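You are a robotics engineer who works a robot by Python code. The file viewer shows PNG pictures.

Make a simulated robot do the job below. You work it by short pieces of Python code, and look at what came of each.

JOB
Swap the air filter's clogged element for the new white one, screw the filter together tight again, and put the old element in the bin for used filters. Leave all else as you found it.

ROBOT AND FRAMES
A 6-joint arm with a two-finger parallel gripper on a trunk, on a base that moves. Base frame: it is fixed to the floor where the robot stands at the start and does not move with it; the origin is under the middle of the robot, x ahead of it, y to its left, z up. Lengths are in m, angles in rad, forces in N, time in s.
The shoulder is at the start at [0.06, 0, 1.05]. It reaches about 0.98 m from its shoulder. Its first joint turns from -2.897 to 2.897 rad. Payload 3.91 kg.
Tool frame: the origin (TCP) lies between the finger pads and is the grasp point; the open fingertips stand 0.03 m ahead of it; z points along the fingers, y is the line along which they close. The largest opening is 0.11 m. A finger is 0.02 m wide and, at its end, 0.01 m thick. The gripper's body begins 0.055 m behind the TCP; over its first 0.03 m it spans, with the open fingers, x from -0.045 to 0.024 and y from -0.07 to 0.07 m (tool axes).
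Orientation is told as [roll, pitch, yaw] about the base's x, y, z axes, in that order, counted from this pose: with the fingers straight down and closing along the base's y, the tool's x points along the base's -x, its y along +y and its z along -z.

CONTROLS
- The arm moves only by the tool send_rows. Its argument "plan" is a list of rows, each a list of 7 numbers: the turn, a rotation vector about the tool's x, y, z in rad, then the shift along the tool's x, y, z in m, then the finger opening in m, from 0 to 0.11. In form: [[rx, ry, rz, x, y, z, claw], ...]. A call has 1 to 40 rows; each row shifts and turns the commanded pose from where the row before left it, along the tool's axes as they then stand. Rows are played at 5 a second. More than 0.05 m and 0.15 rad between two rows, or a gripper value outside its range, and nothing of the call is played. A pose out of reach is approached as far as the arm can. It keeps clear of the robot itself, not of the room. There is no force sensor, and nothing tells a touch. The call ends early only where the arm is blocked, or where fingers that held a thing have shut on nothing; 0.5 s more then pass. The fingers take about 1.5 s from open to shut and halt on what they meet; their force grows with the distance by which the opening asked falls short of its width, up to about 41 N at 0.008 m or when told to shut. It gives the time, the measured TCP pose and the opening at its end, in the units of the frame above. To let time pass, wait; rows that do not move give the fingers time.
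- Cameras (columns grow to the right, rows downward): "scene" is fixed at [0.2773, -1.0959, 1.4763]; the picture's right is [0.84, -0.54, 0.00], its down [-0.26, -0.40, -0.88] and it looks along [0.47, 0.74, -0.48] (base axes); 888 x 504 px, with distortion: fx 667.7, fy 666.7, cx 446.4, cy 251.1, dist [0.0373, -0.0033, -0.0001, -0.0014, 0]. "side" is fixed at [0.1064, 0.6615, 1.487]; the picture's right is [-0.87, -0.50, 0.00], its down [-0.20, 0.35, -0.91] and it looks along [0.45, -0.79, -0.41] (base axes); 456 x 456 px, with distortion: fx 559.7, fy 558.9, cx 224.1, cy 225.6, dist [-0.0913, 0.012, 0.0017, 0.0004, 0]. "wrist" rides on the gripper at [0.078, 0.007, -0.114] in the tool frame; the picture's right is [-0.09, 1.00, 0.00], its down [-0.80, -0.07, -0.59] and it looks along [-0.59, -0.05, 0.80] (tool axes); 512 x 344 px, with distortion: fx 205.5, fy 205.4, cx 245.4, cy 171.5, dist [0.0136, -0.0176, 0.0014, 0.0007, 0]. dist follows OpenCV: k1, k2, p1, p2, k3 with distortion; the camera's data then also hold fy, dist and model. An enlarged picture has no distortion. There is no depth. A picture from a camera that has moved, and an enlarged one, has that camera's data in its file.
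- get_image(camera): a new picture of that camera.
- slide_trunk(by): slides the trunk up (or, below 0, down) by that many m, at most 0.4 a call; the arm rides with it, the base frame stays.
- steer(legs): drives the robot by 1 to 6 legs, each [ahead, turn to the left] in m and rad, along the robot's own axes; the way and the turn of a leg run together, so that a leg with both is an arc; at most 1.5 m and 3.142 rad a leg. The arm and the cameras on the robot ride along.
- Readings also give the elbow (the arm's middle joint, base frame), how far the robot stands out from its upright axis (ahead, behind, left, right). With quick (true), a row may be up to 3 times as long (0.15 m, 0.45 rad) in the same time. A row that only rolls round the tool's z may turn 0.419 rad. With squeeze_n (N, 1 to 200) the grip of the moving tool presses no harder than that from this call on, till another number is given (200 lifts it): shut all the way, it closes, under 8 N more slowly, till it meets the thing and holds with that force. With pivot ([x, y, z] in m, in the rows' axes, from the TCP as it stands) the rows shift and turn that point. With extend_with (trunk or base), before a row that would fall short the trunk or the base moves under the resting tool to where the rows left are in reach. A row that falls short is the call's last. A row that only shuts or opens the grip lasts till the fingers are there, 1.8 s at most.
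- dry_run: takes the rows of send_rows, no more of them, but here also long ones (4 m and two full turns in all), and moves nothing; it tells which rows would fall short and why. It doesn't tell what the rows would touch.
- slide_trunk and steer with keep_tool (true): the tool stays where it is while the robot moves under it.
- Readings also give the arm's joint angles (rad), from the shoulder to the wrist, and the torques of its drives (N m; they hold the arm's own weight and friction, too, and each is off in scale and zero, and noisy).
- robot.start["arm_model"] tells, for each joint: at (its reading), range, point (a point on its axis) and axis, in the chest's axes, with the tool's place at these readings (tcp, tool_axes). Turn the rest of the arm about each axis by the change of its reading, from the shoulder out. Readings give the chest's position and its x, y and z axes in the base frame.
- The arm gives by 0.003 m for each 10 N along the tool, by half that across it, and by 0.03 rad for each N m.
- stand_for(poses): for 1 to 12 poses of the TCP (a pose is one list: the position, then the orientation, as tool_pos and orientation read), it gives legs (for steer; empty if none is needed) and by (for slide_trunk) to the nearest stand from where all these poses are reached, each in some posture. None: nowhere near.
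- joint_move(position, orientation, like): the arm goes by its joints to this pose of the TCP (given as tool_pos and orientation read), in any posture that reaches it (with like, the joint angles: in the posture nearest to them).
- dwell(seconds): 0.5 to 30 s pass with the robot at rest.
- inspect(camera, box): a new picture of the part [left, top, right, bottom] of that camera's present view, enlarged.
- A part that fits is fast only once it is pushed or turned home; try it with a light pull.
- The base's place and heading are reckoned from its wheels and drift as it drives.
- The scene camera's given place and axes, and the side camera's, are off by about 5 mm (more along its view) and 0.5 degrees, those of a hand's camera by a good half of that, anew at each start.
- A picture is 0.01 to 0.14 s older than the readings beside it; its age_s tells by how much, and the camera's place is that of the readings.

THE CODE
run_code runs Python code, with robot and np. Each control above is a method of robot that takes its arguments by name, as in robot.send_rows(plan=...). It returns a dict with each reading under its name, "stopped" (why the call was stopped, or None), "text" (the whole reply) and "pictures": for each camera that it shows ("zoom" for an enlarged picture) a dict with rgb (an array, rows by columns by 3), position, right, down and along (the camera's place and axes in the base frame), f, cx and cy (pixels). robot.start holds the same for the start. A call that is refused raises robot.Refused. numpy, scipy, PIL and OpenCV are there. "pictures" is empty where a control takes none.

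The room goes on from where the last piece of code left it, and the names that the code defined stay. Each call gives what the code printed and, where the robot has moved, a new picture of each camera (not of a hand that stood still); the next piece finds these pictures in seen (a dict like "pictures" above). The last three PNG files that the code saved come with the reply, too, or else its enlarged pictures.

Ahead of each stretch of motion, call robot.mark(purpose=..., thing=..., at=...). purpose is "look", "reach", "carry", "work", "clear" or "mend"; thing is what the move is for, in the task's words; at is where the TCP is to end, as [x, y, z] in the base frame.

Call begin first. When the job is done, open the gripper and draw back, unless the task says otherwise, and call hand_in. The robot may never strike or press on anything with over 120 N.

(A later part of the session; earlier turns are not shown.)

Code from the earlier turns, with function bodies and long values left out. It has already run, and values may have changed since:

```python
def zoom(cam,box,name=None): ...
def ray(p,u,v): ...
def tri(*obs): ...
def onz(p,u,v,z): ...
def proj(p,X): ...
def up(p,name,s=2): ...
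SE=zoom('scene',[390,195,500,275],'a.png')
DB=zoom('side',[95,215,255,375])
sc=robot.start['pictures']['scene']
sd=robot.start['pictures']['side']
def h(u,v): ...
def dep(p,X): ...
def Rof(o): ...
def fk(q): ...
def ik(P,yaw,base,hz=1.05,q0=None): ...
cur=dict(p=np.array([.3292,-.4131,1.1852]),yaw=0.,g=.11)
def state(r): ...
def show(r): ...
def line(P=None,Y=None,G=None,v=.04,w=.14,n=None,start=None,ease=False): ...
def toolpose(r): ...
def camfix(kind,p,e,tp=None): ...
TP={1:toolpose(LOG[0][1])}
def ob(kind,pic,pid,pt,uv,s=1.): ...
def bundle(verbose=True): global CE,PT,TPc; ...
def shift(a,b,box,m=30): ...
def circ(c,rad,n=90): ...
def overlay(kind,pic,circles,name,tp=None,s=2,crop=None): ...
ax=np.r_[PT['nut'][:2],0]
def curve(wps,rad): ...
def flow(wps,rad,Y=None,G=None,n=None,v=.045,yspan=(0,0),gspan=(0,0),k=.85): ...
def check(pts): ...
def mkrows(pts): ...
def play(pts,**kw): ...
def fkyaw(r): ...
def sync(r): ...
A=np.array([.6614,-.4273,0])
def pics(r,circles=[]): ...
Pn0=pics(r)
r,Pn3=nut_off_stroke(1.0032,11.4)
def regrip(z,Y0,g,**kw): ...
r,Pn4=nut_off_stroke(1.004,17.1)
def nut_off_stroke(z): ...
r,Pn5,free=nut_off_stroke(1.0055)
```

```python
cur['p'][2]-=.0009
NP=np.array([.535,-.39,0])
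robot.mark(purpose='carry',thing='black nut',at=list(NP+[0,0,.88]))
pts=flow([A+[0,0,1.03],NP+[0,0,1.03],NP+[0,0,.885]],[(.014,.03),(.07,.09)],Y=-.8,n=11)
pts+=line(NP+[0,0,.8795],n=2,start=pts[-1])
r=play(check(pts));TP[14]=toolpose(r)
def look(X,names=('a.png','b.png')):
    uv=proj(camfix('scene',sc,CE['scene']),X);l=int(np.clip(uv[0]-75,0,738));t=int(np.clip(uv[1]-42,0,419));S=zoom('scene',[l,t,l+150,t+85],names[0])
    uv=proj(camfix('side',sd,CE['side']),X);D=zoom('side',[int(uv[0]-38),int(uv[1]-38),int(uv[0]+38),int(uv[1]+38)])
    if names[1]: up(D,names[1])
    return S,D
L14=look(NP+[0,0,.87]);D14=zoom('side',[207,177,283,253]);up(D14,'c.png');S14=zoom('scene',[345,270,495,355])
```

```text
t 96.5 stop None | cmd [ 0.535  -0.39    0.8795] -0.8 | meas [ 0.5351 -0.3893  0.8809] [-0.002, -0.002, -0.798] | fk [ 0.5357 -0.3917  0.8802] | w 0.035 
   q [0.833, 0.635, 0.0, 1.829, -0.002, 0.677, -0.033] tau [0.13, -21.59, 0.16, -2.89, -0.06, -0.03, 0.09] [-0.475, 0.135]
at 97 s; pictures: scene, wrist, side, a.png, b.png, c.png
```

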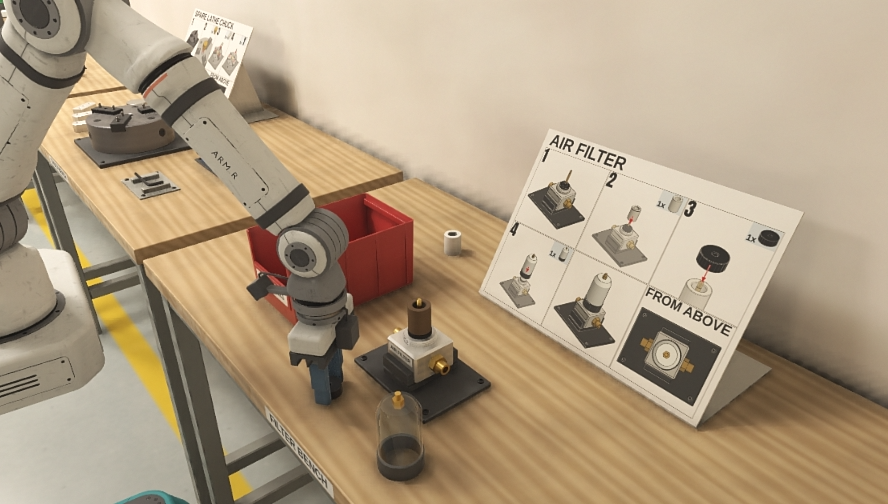

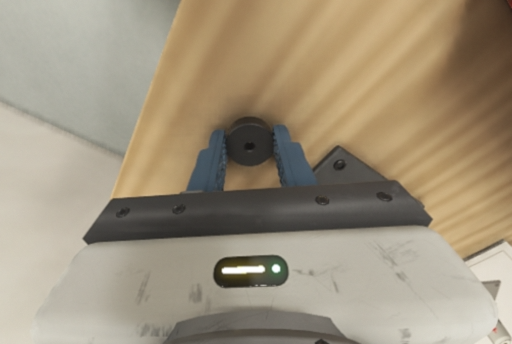

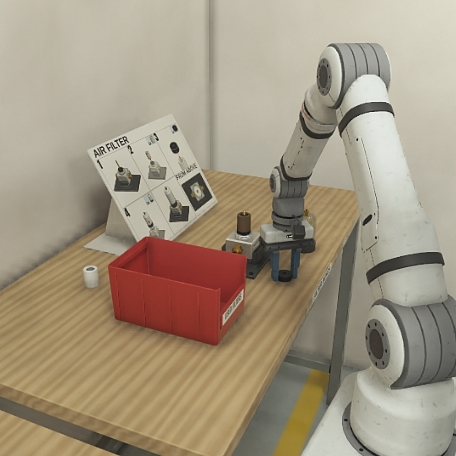

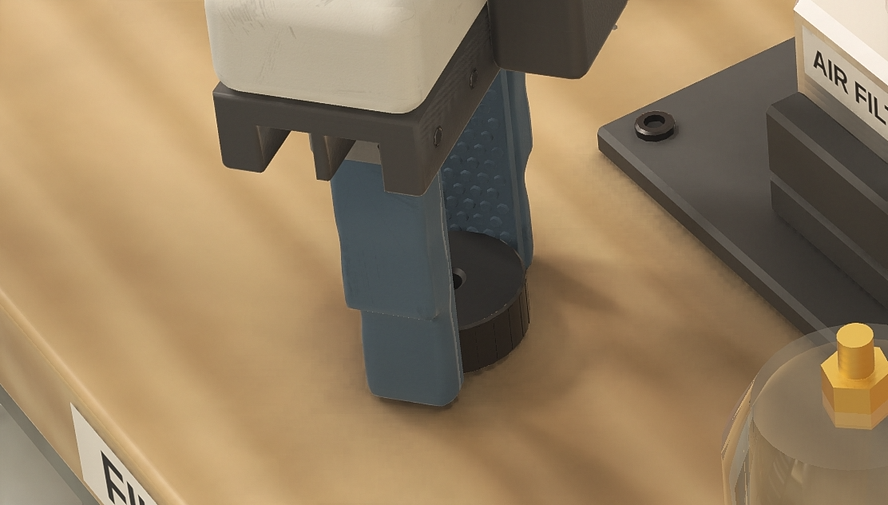

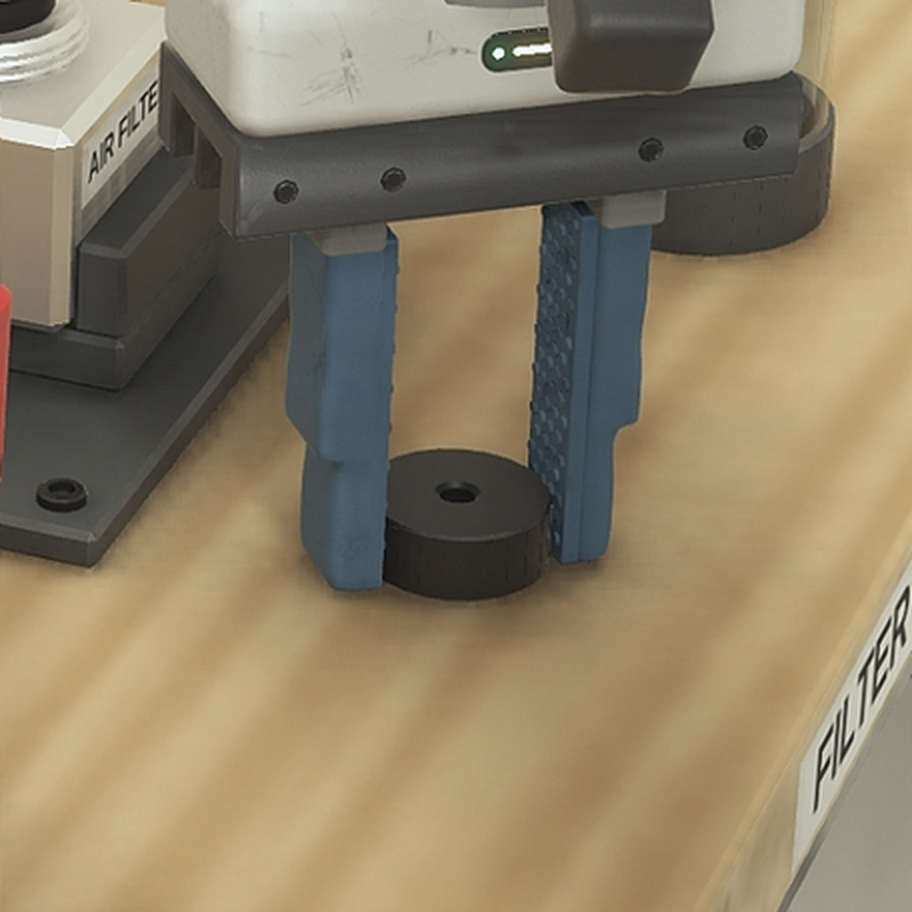

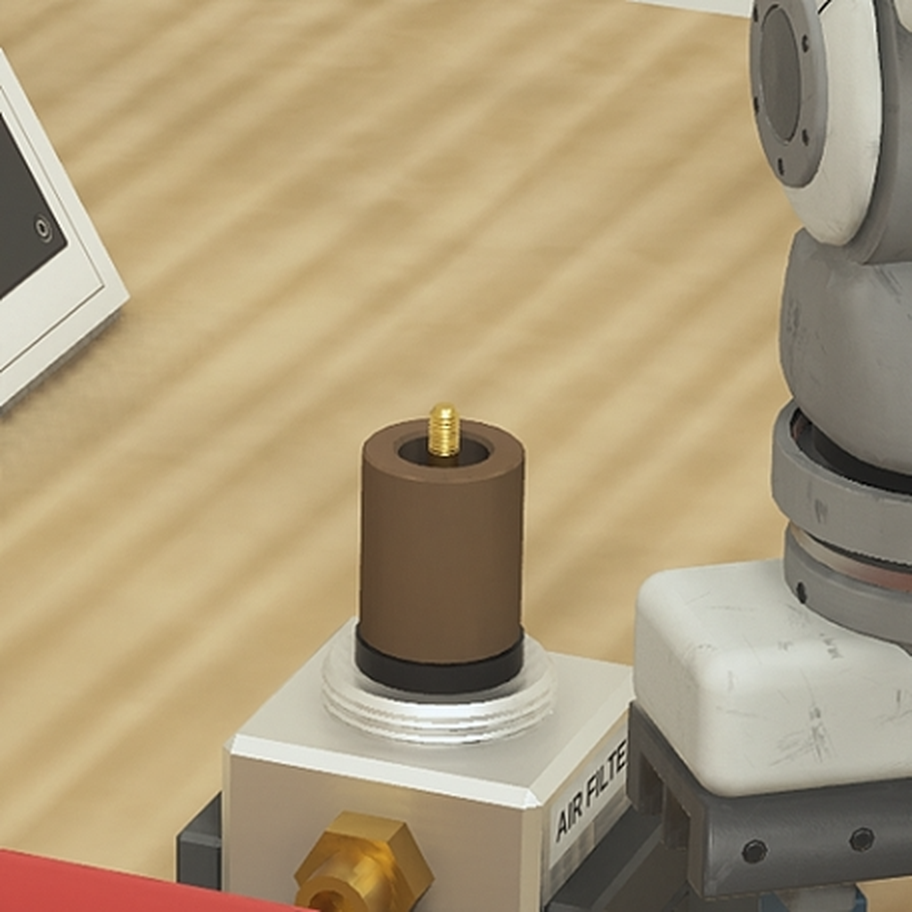

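```python
def F(kind,p): return camfix(kind,p,CE[kind])
bc=[tri((F('scene',SE),242,156),(F('side',DB),*h(298,122)))[0],tri((F('scene',sc),364,194.5),(F('side',DB),*h(80,287)))[0],tri((F('scene',sc),248,230),(F('side',DB),*h(706,424)))[0],tri((F('scene',sc),287,264),(F('side',DB),*h(863,231)))[0]]
print(np.array(bc),np.mean(bc,0))
robot.mark(purpose='clear',thing='black nut',at=list(NP+[0,0,.92]))
r=play(line(G=.052));Nset=state(r).copy();Wn=zoom('wrist',[185,75,315,162]);TP[15]=toolpose(r)
robot.mark(purpose='reach',thing='clogged element',at=list(A+[0,0,.977]))
pts=flow([NP+[0,0,1.035],A+[0,0,1.035],A+[0,0,.977]],[(.08,.06),(.04,.025)],Y=-1.3,n=12,yspan=(1,0))
r=play(check(pts));TP[16]=toolpose(r);P16=pics(r,[(ax+[0,0,.969],.016)])
```

```text
[[ 0.7812 -0.2043  0.9736]
 [ 0.7631 -0.0591  0.9726]
 [ 0.5356 -0.0899  0.973 ]
 [ 0.5505 -0.2301  0.9738]] [ 0.6576 -0.1459  0.9733]
t 97.3 stop None | cmd [ 0.535  -0.39    0.8795] -0.8 | meas [ 0.5346 -0.3896  0.8806] [0.0, -0.002, -0.798] | fk [ 0.5356 -0.3912  0.8797] | w 0.0519 
   q [0.833, 0.635, 0.0, 1.831, 0.0, 0.675, -0.035] tau [-0.23, -23.03, 0.29, -2.85, -0.01, 0.1, 0.11] [-0.475, 0.135]
t 100.2 stop None | cmd [ 0.6614 -0.4273  0.977 ] -1.3 | meas [ 0.6617 -0.4275  0.9764] [-0.001, 0.004, -1.294] | fk [ 0.6625 -0.4279  0.9769] | w 0.0519 
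   q [0.726, 0.747, 0.0, 1.3, 0.002, 1.098, 0.569] tau [0.78, -31.65, 0.91, -4.64, 0.13, 0.07, 0.0] [-0.475, 0.135]
at 100 s; pictures: scene, wrist, side, a.png, b.png, c.png
```

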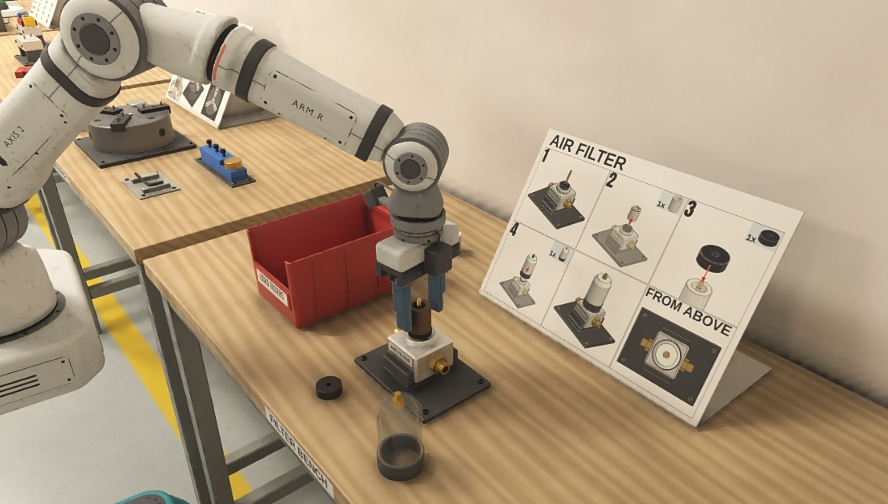

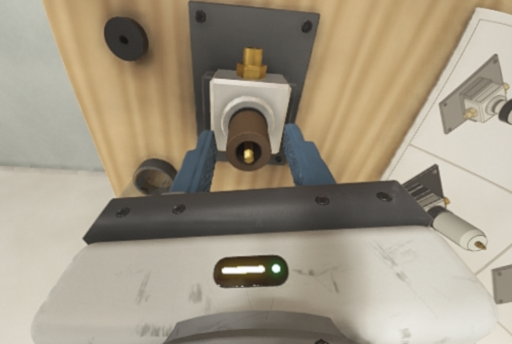

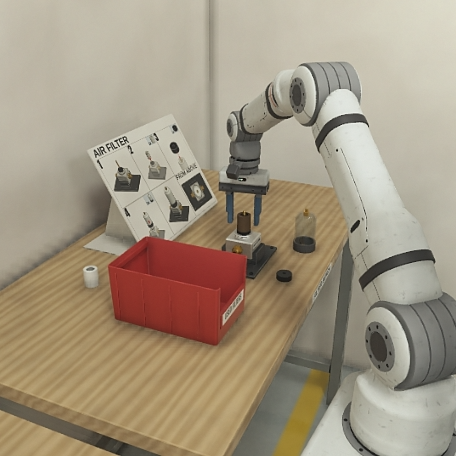

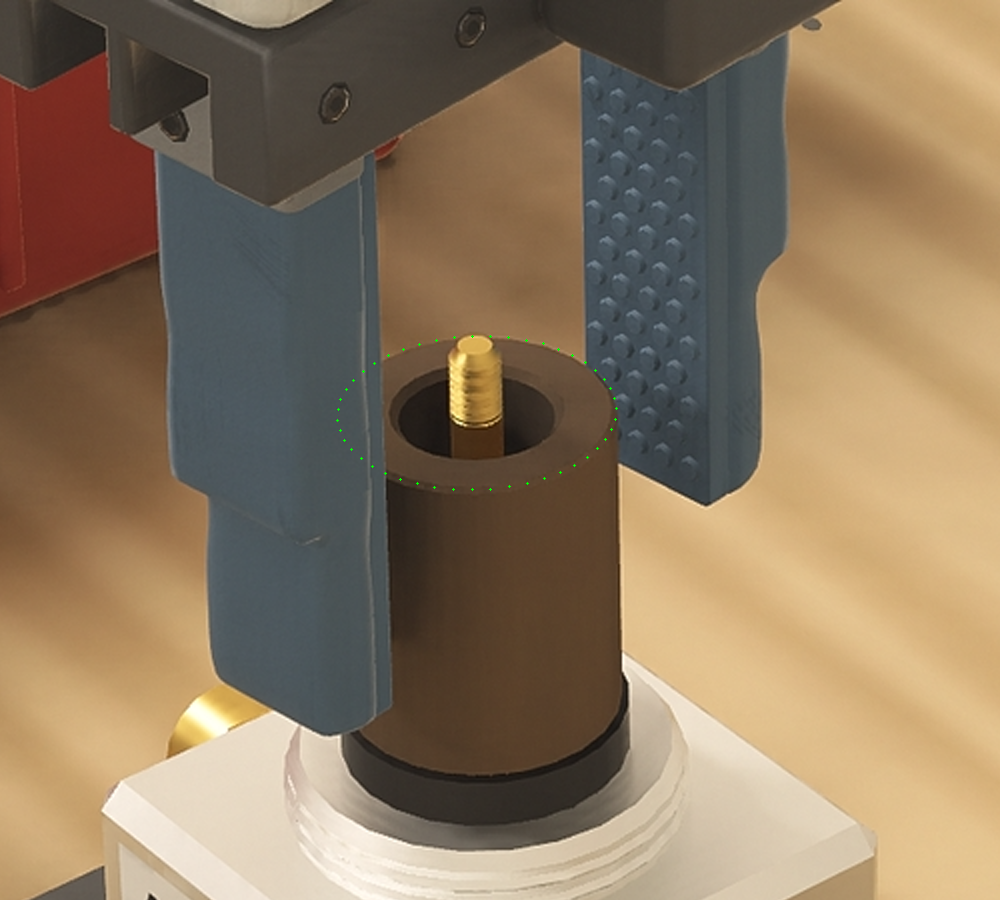

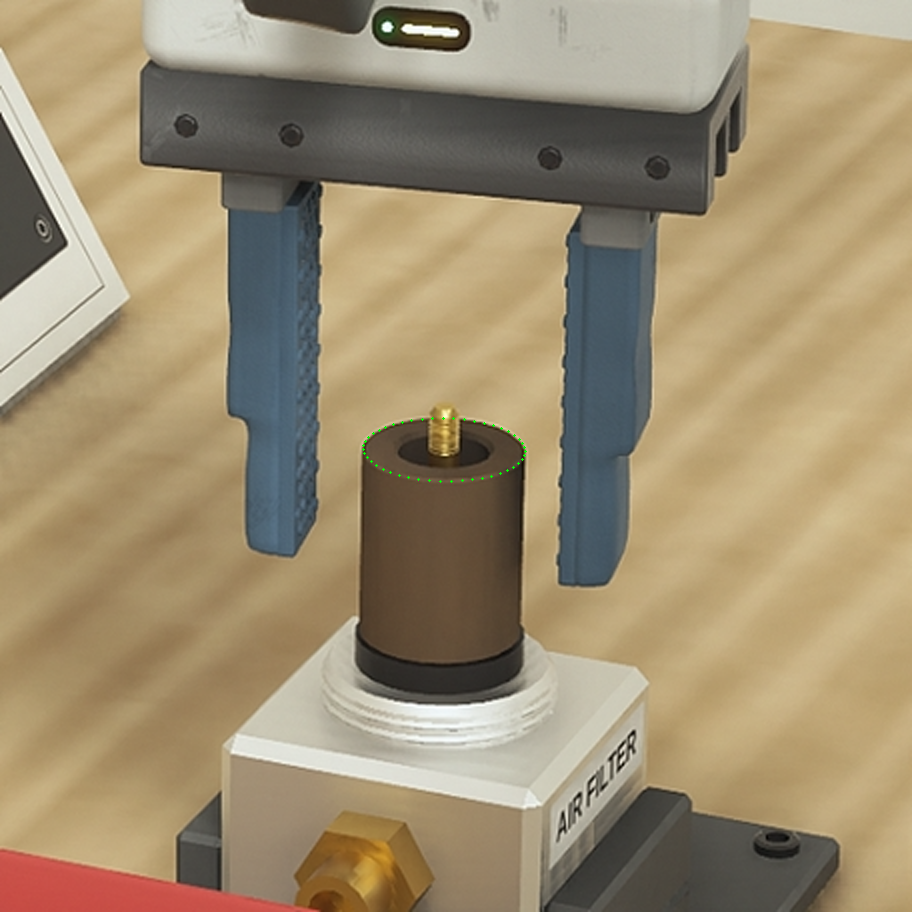

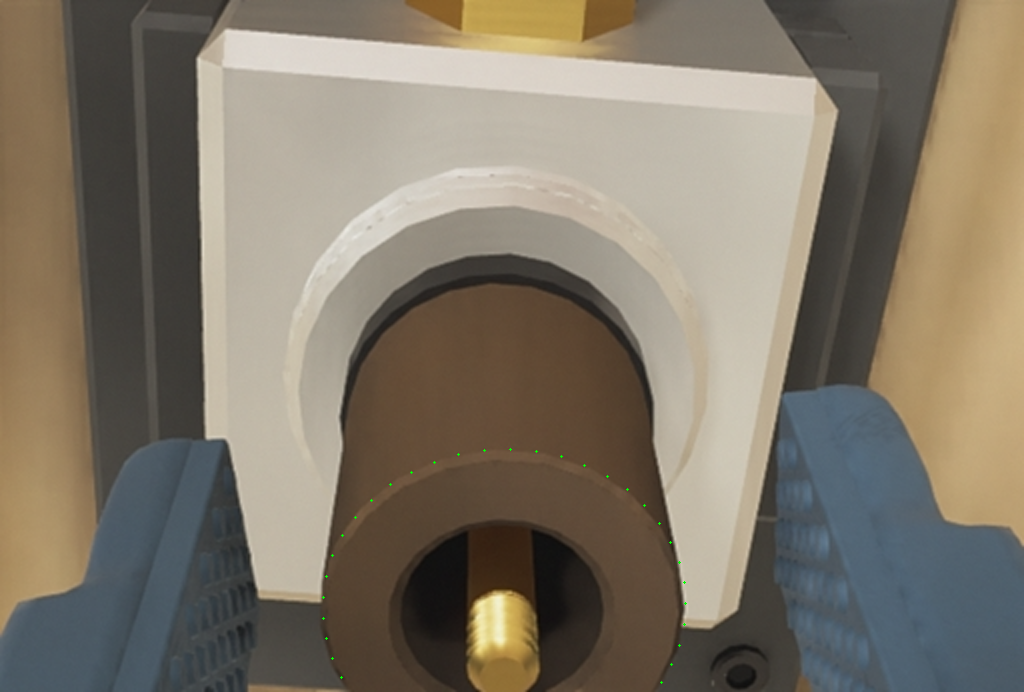

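```python
cur['p'][:2]+=[.0007,-.0005]
r=play([(A+[0,0,.977],-1.3,.04),(A+[0,0,.977],-1.3,0.)],squeeze_n=20);Pold=pics(r);TP[17]=toolpose(r)
BN=np.array([.645,-.143,0])
robot.mark(purpose='carry',thing='old element',at=list(BN+[0,0,.901]))
a=line(A+[0,0,.982],n=1);sv=dict(cur);cur['p']=a[-1][0]
pts=a+flow([A+[0,0,1.06],BN+[0,0,1.06],BN+[0,0,1.0]],[(.026,.05),(.04,.035)],Y=-1.45,n=13);cur.update(sv)
r=play(check(pts));TP[18]=toolpose(r)
S18=zoom('scene',[345,275,495,360],'a.png');D18=zoom('side',[207,177,283,253]);up(D18,'b.png');W18=robot.get_image(camera='wrist')['pictures']['wrist'];up(W18,'c.png')
```

```text
t 102.0 stop None | cmd [ 0.6614 -0.4273  0.977 ] -1.3 | meas [ 0.6609 -0.4255  0.9768] [-0.001, 0.004, -1.294] | fk [ 0.6604 -0.4277  0.9771] | w 0.0314 
   q [0.728, 0.742, 0.0, 1.309, 0.002, 1.093, 0.569] tau [0.18, -27.52, 0.62, -4.34, 0.09, 0.12, 0.02] [-0.475, 0.135]
t 105.2 stop None | cmd [ 0.645 -0.143  1.   ] -1.45 | meas [ 0.6413 -0.141   1.0007] [-0.003, 0.001, -1.446] | fk [ 0.6419 -0.1419  1.0001] | w 0.0314 
   q [0.298, 0.356, 0.0, 1.906, 0.0, 0.883, 1.148] tau [-0.02, -20.21, 0.58, -4.34, 0.18, 0.16, 0.08] [-0.475, 0.135]
at 105 s; pictures: scene, wrist, side, a.png, b.png, c.png
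```

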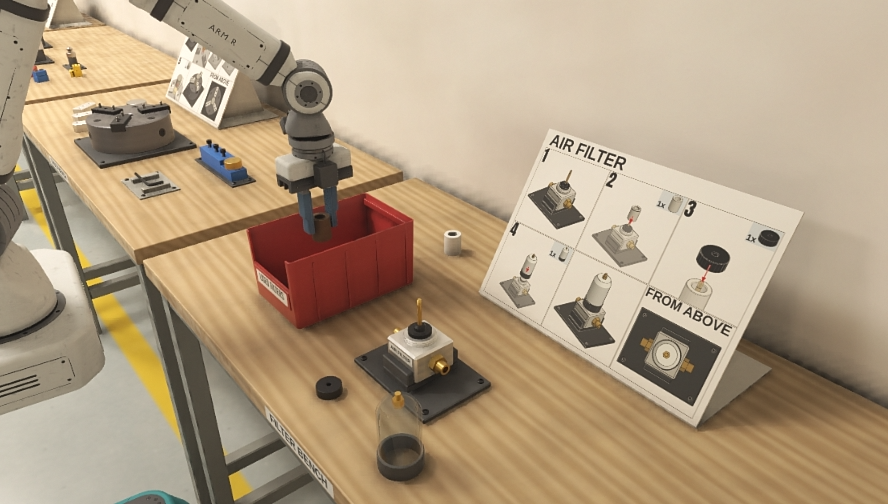

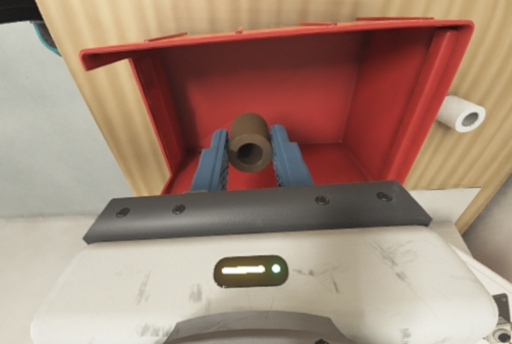

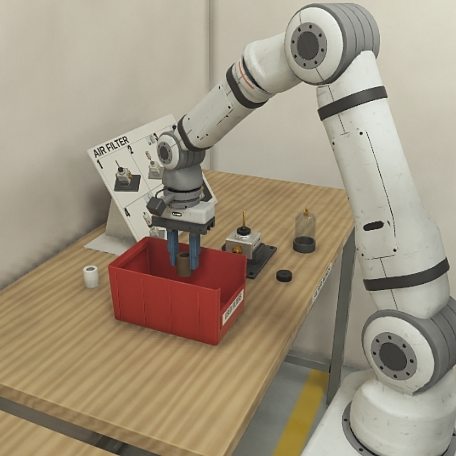

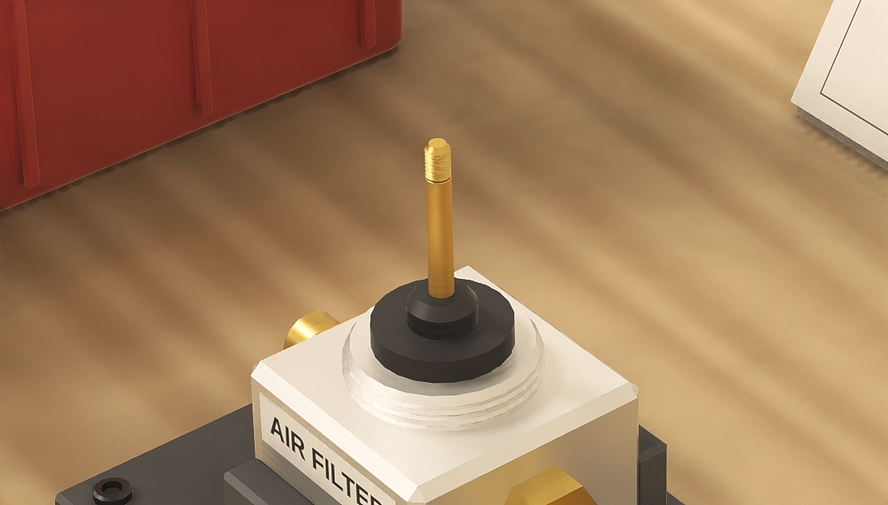

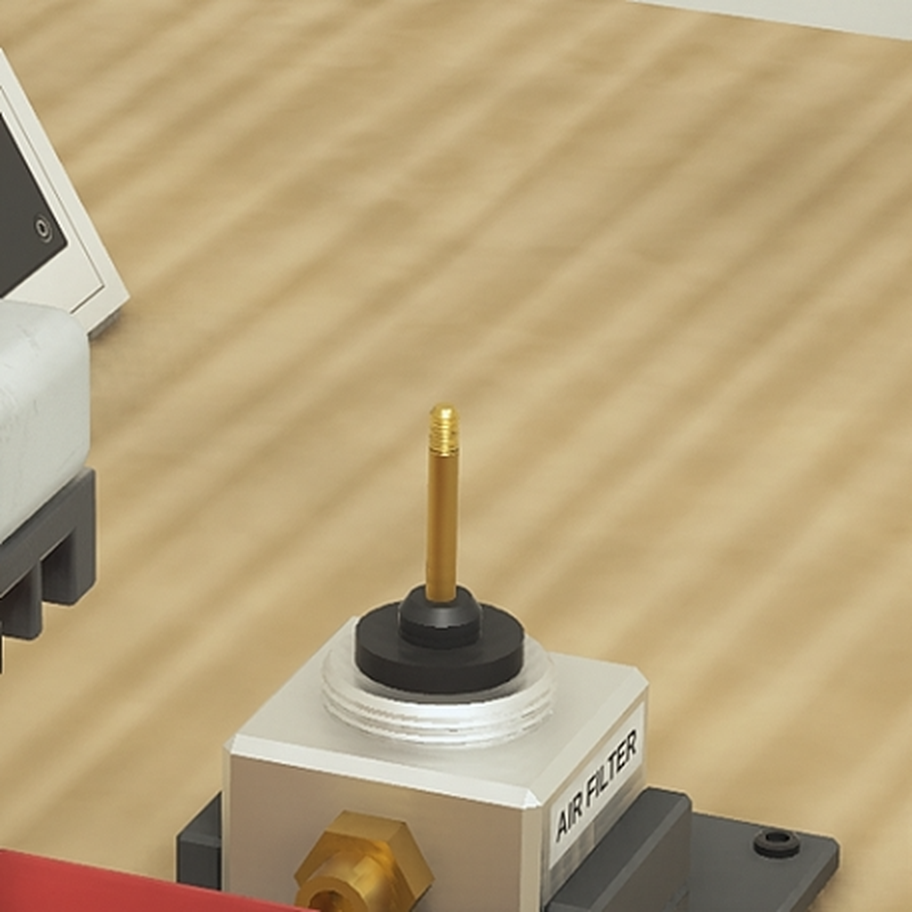

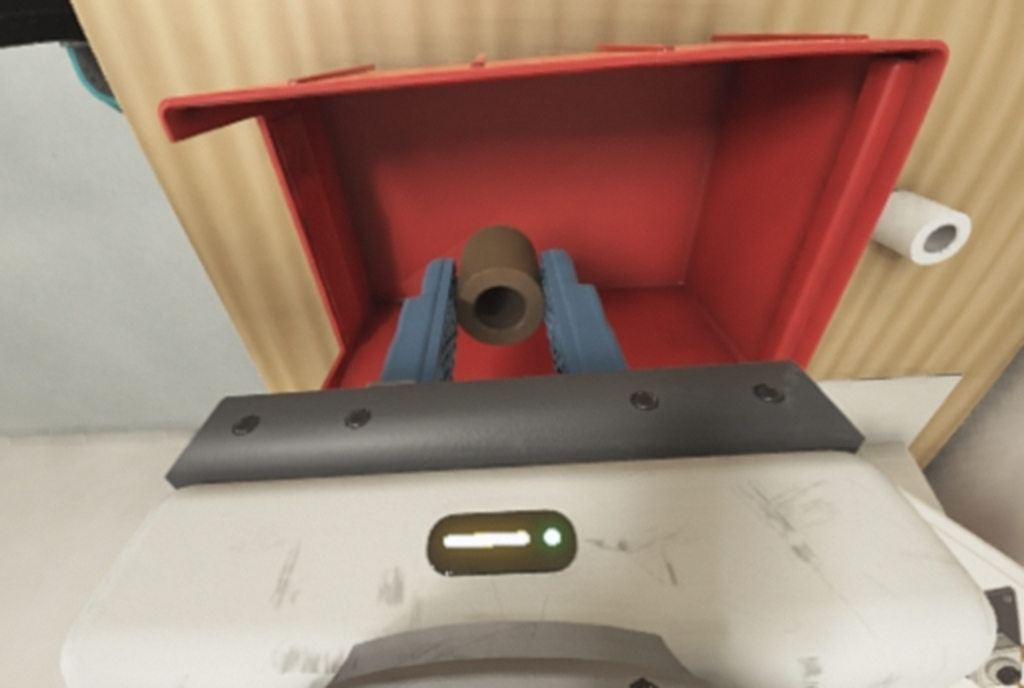

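```python
WE2=zoom('wrist',[420,85,506,143]);up(WE2,'c.png')
cw=camfix('wrist',W18,CE['wrist'],TP[18])
for z in (.849,.853,.857): print(z,onz(cw,*h(683,288),z),onz(cw,*h(722,122),z))
print(onz(cw,*h(945,44),.973),onz(cw,*h(162,103),.973))
cur['p'][:2]+=[-.002,.001]
BN=np.array([.645,-.143,0])
pts=line(BN+[0,0,.907],n=4,ease=True);pts+=line(BN+[0,0,.9],n=2,start=pts[-1])
r=play(pts)
L19=look(BN+[0,0,.98])
```

```text
0.849 [ 0.7807 -0.2072  0.849 ] [ 0.7691 -0.0995  0.849 ]
0.853 [ 0.7785 -0.205   0.853 ] [ 0.7671 -0.099   0.853 ]
0.857 [ 0.7763 -0.2029  0.857 ] [ 0.7651 -0.0985  0.857 ]
[ 0.7647 -0.0598  0.973 ] [ 0.5368 -0.0853  0.973 ]
t 106.6 stop None | cmd [ 0.645 -0.143  0.9  ] -1.45 | meas [ 0.6467 -0.1427  0.9003] [-0.001, 0.001, -1.446] | fk [ 0.6478 -0.1434  0.9009] | w 0.0314 
   q [0.298, 0.529, 0.0, 1.958, 0.002, 0.656, 1.147] tau [0.61, -21.46, 0.51, -3.14, 0.01, 0.08, 0.0] [-0.475, 0.135]
at 107 s; pictures: scene, wrist, side, c.png, a.png, b.png
```

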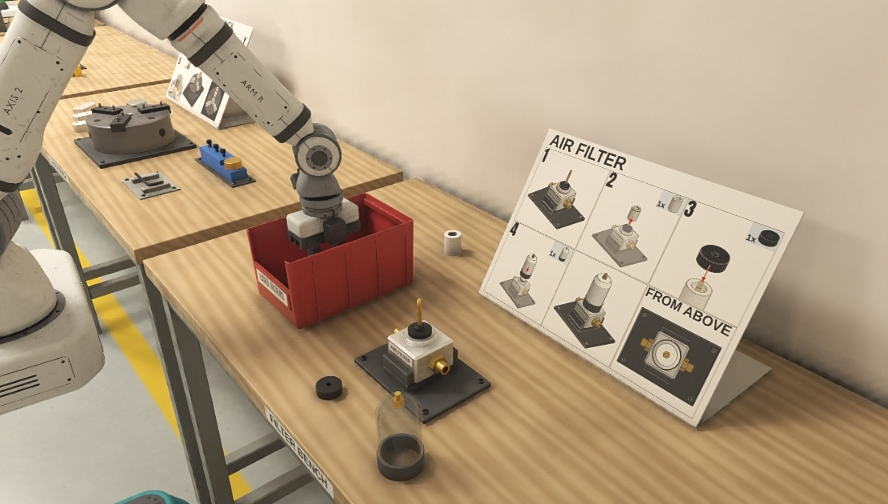

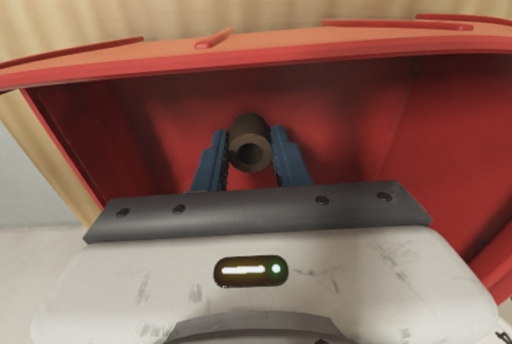

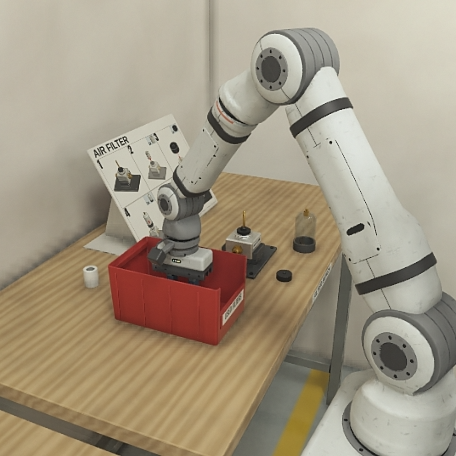

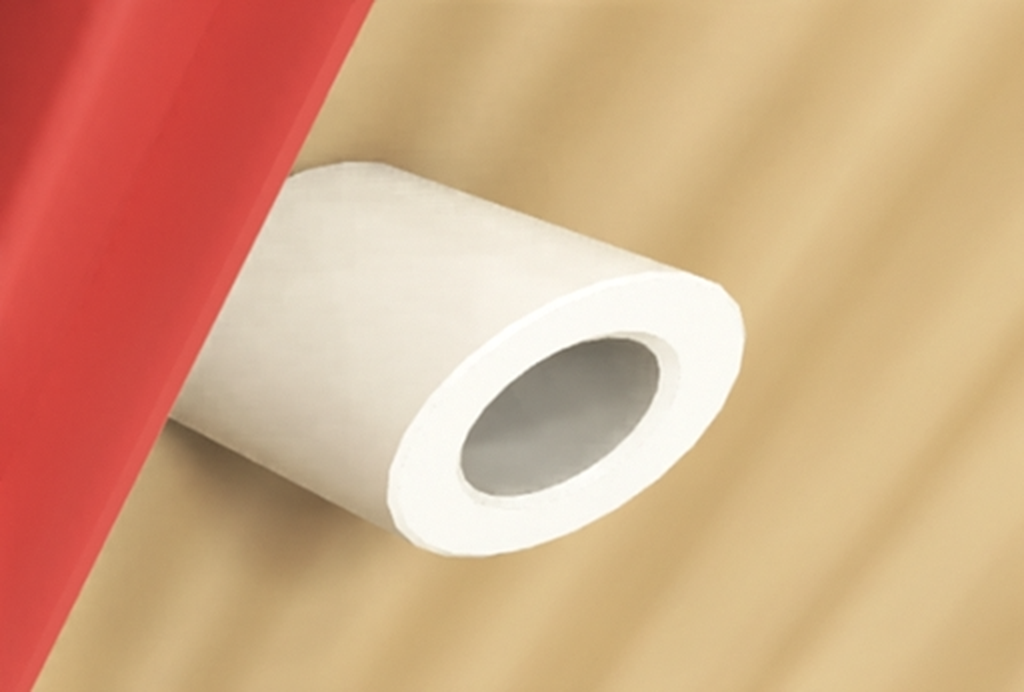

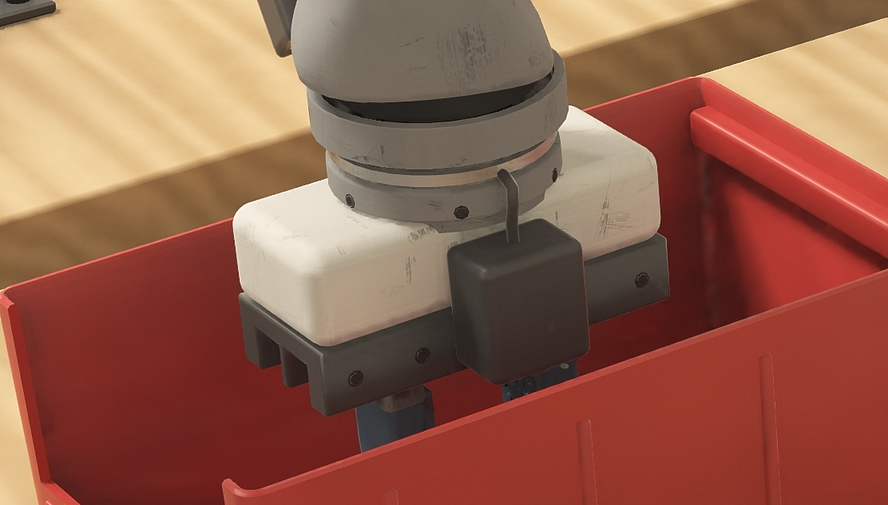

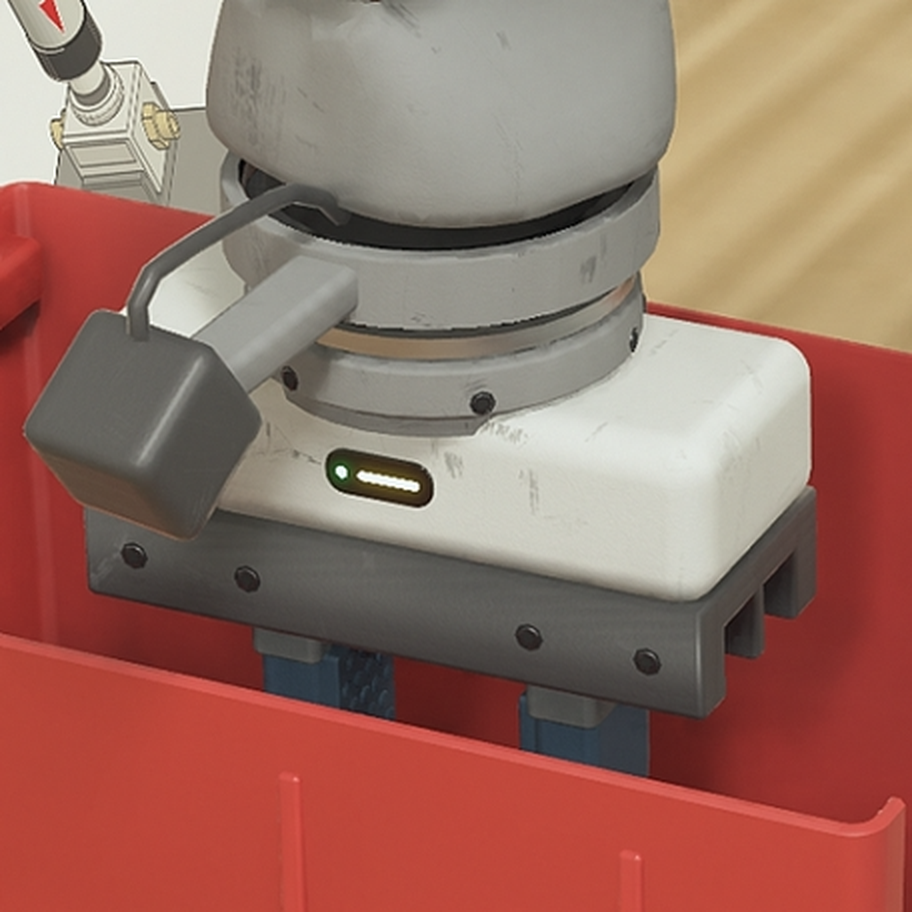

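```python
ob('wrist',WE2,18,'E',h(567,412),4);bundle()
cur['p'][:2]-=[-.002,.001]
robot.mark(purpose='clear',thing='old element',at=list(BN+[0,0,1.0]))
r=play(line(G=.058))
EP=np.r_[PT['E'][:2],0]
robot.mark(purpose='reach',thing='new white element',at=list(EP+[0,0,.897]))
pts=flow([np.r_[cur['p'][:2],1.042],EP+[0,0,1.042],EP+[0,0,.903]],[(.06,.06),(.06,.07)],Y=-1.25,n=16,yspan=(6,0))
pts+=line(EP+[0,0,.897],n=1,start=pts[-1])
r=play(check(pts));TP[20]=toolpose(r)
L20=look(EP+[0,0,.885]);W20=zoom('wrist',[180,90,320,184]);overlay('wrist',W20,[(PT['E'],.016)],'c.png',tp=TP[20])
```

```text
res side 2 (-0.01, np.float64(-0.0368), 0.03) [ 1.69   -0.5679]
cost 20.086310810594725 {'scene': array([ 0.0051,  0.0073, -0.0043, -0.0036, -0.0021,  0.0022]), 'side': array([-0.0046, -0.0028, -0.0005, -0.0018,  0.0045, -0.0047]), 'wrist': array([-0.0025, -0.004 , -0.0008, -0.0015,  0.0033, -0.0015])}
s1 [ 0.6043 -0.3591  0.8588] [0.0004 0.0004 0.0005]
s2 [ 0.621  -0.5063  0.8587] [0.0004 0.0004 0.0005]
s3 [ 0.7188 -0.4951  0.8588] [0.0005 0.0006 0.0005]
s4 [ 0.7018 -0.3486  0.8588] [0.0004 0.0005 0.0005]
E [ 0.8997 -0.1469  0.8884] [0.001  0.0009 0.0009]
Eb [ 0.8997 -0.1469  0.8487] [0.001  0.0009 0.0011]
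tip [ 0.6614 -0.4273  1.0247] [0.0002 0.0003 0.0004]
nut [ 0.6614 -0.4273  0.9828] [0.0002 0.0002 0.0003]
t 107.4 stop None | cmd [ 0.647 -0.144  0.9  ] -1.45 | meas [ 0.6464 -0.1433  0.8989] [-0.001, 0.001, -1.446] | fk [ 0.6475 -0.1433  0.8989] | w 0.0581 
   q [0.298, 0.532, 0.0, 1.96, 0.002, 0.651, 1.145] tau [-0.07, -24.13, 0.7, -3.54, 0.05, 0.21, 0.0] [-0.475, 0.135]
t 111.4 stop None | cmd [ 0.8997 -0.1469  0.897 ] -1.25 | meas [ 0.8962 -0.1462  0.8977] [0.001, -0.004, -1.247] | fk [ 0.8971 -0.1465  0.8969] | w 0.0581 
   q [0.201, 1.094, 0.0, 0.846, -0.002, 1.199, 1.049] tau [0.23, -36.47, 0.37, -4.91, 0.08, 0.25, 0.0] [-0.475, 0.135]
at 111 s; pictures: scene, wrist, side, a.png, b.png, c.png
```

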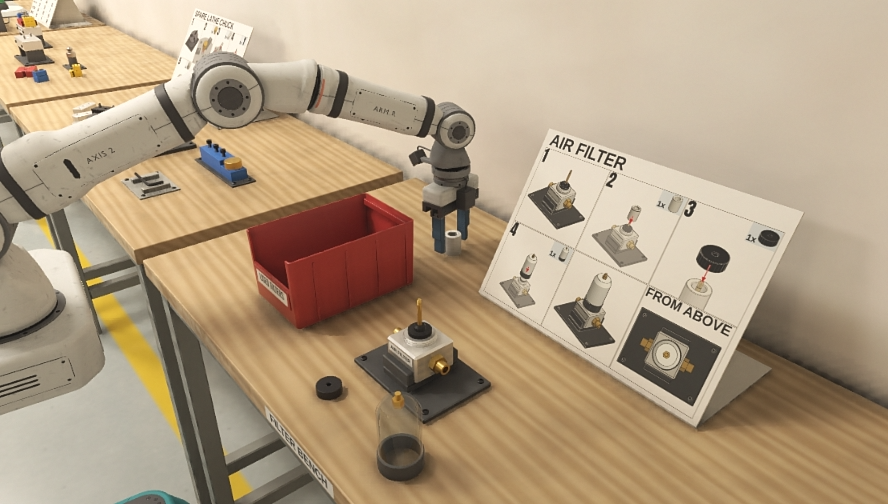

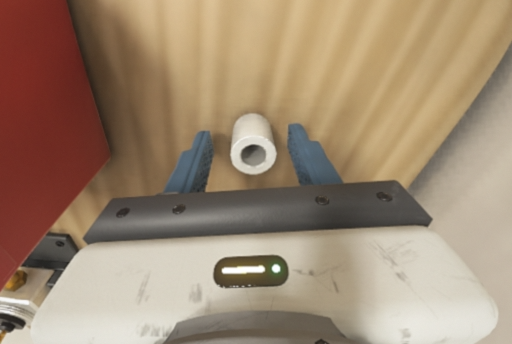

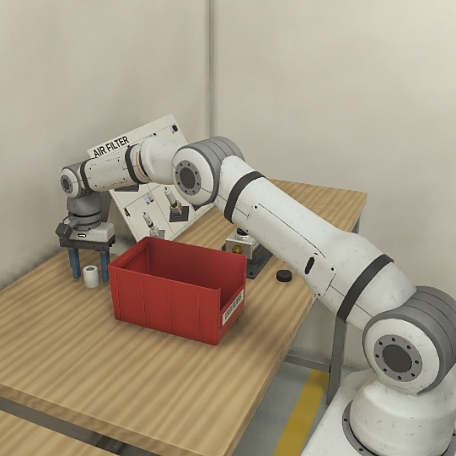

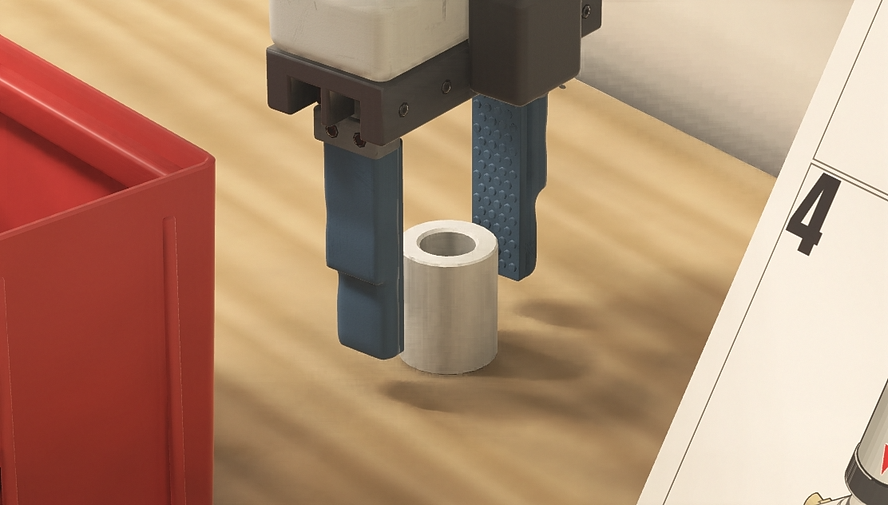

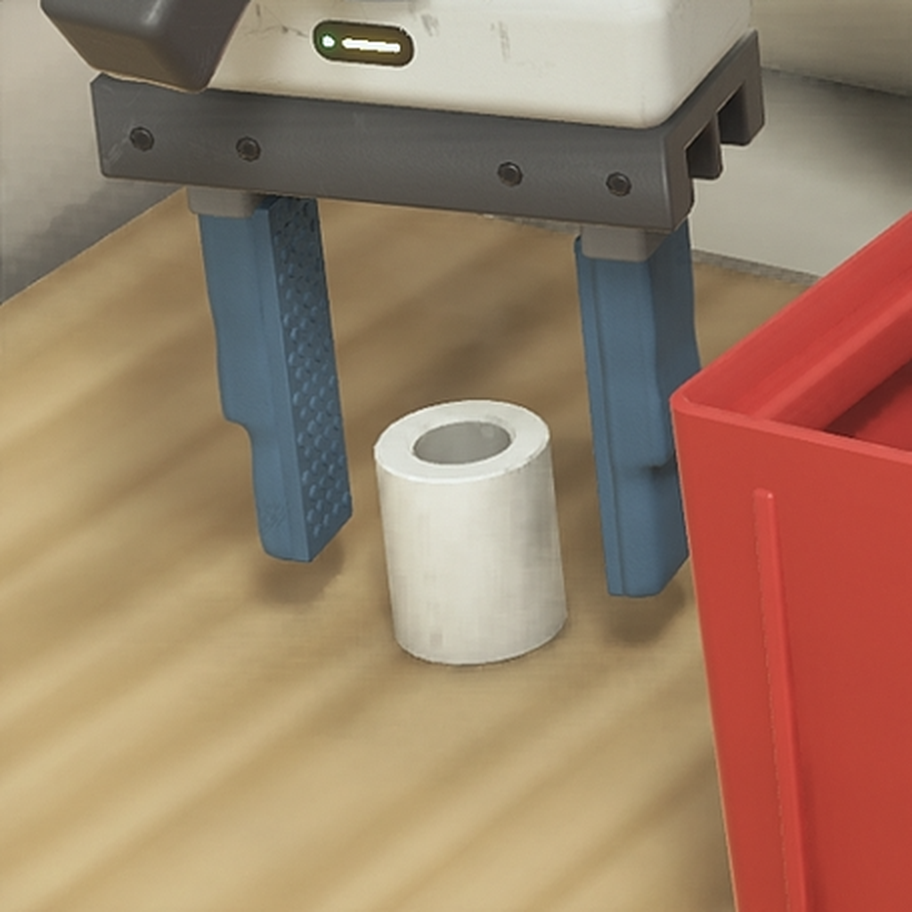

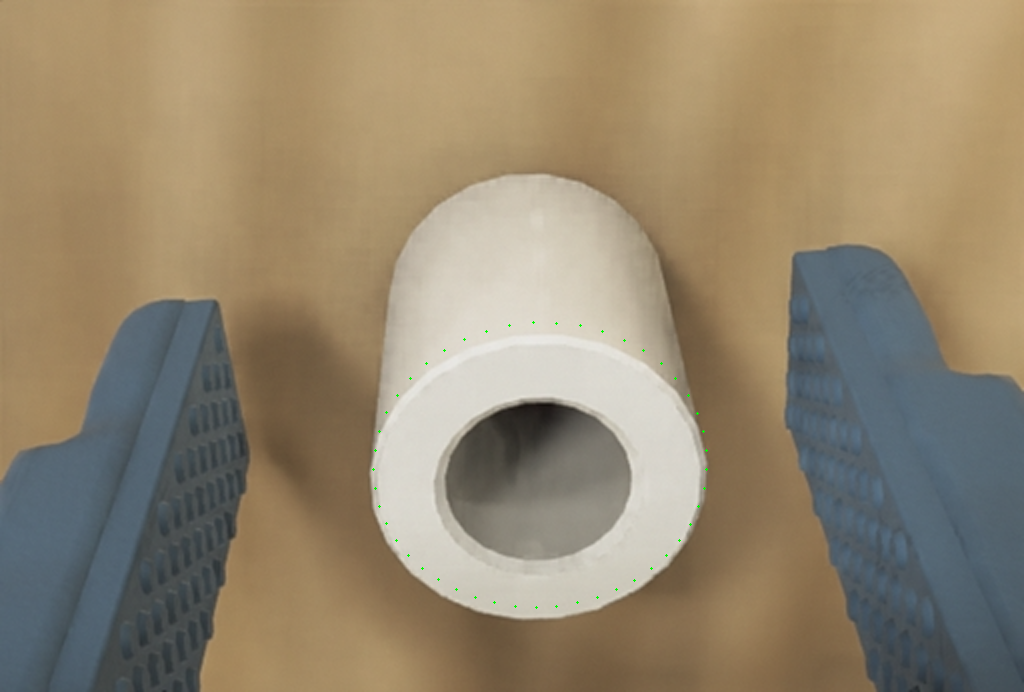

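```python
I3=(np.zeros(3),np.eye(3))
def intool(W,u,v,z,rad=0):
    c=camfix('wrist',W,CE['wrist'],I3);X=onz(c,u,v,z)
    if rad:
        for _ in range(3):
            uv=proj(c,circ(X,rad));m=(uv.max(0)+uv.min(0))/2;X=X+onz(c,u,v,z)-onz(c,*m,z)
    return X
e=intool(W20,*h(539,476),.008,.016);d=TP[20][1]@np.r_[e[:2],0];print(e,d)
P=cur['p']+[d[0],d[1],0]
r=play([(P,-1.25,.045),(P,-1.25,0.)],squeeze_n=20)
robot.mark(purpose='carry',thing='new white element',at=list(A+[0,0,.977]))
pts=flow([np.r_[P[:2],1.0]+[-.004,-.004,0],[.83,-.225,1.055],A+[0,0,1.06],A+[0,0,1.034]],[(.06,.05),(.05,.1),(.05,.02)],Y=-.35,n=17,yspan=(3,0))
print(np.array([np.r_[p[0],p[1]] for p in pts]))
r=play(check(pts));TP[21]=toolpose(r)
def pics2(r,circles=[]):
    S=zoom('scene',[345,255,495,340]);D=zoom('side',[207,170,283,246]);W=zoom('wrist',[175,85,325,186])
    overlay('scene',S,circles,'a.png',crop=(400,0,1400,1010));overlay('side',D,circles,'b.png');overlay('wrist',W,circles,'c.png',tp=toolpose(r))
    return S,D,W
z=state(r)[2];P21=pics2(r,[(ax+[0,0,z-.008],.016),(ax+[0,0,z-.048],.016)])
```

```text
[-0.0022  0.0022  0.008 ] [ 0.0028 -0.0014  0.    ]
t 113.0 stop None | cmd [ 0.9025 -0.1483  0.897 ] -1.25 | meas [ 0.9003 -0.1469  0.8962] [0.001, -0.002, -1.247] | fk [ 0.9004 -0.1479  0.8959] | w 0.0314 
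   q [0.202, 1.112, 0.0, 0.812, -0.002, 1.218, 1.049] tau [0.11, -36.1, 0.42, -5.55, 0.05, 0.22, 0.0] [-0.475, 0.135]
[[ 0.9022 -0.1486  0.9054 -1.25  ]
 [ 0.9016 -0.1492  0.9212 -1.25  ]
 [ 0.9007 -0.1501  0.9436 -1.25  ]
 [ 0.8973 -0.1536  0.9711 -1.1857]
 [ 0.8876 -0.1639  1.0001 -1.1214]
 [ 0.8691 -0.1835  1.0236 -1.0571]
 [ 0.8456 -0.2089  1.0402 -0.9929]
 [ 0.82   -0.238   1.0498 -0.9286]
 [ 0.7939 -0.2685  1.0548 -0.8643]
 [ 0.7682 -0.2991  1.0568 -0.8   ]
 [ 0.7436 -0.3287  1.0576 -0.7357]
 [ 0.7206 -0.3563  1.0582 -0.6714]
 [ 0.6998 -0.3812  1.0589 -0.6071]
 [ 0.6819 -0.4027  1.0586 -0.5429]
 [ 0.668  -0.4194  1.0538 -0.4786]
 [ 0.6615 -0.4271  1.0424 -0.4143]
 [ 0.6614 -0.4273  1.034  -0.35  ]]
t 116.8 stop None | cmd [ 0.6614 -0.4273  1.034 ] -0.35 | meas [ 0.6604 -0.4265  1.0307] [0.003, 0.001, -0.352] | fk [ 0.6614 -0.4269  1.0326] | w 0.0313 
   q [0.726, 0.693, 0.0, 1.241, 0.002, 1.21, -0.375] tau [-0.27, -30.51, -0.02, -4.99, -0.08, 0.11, 0.06] [-0.475, 0.135]
at 117 s; pictures: scene, wrist, side, a.png, b.png, c.png
```

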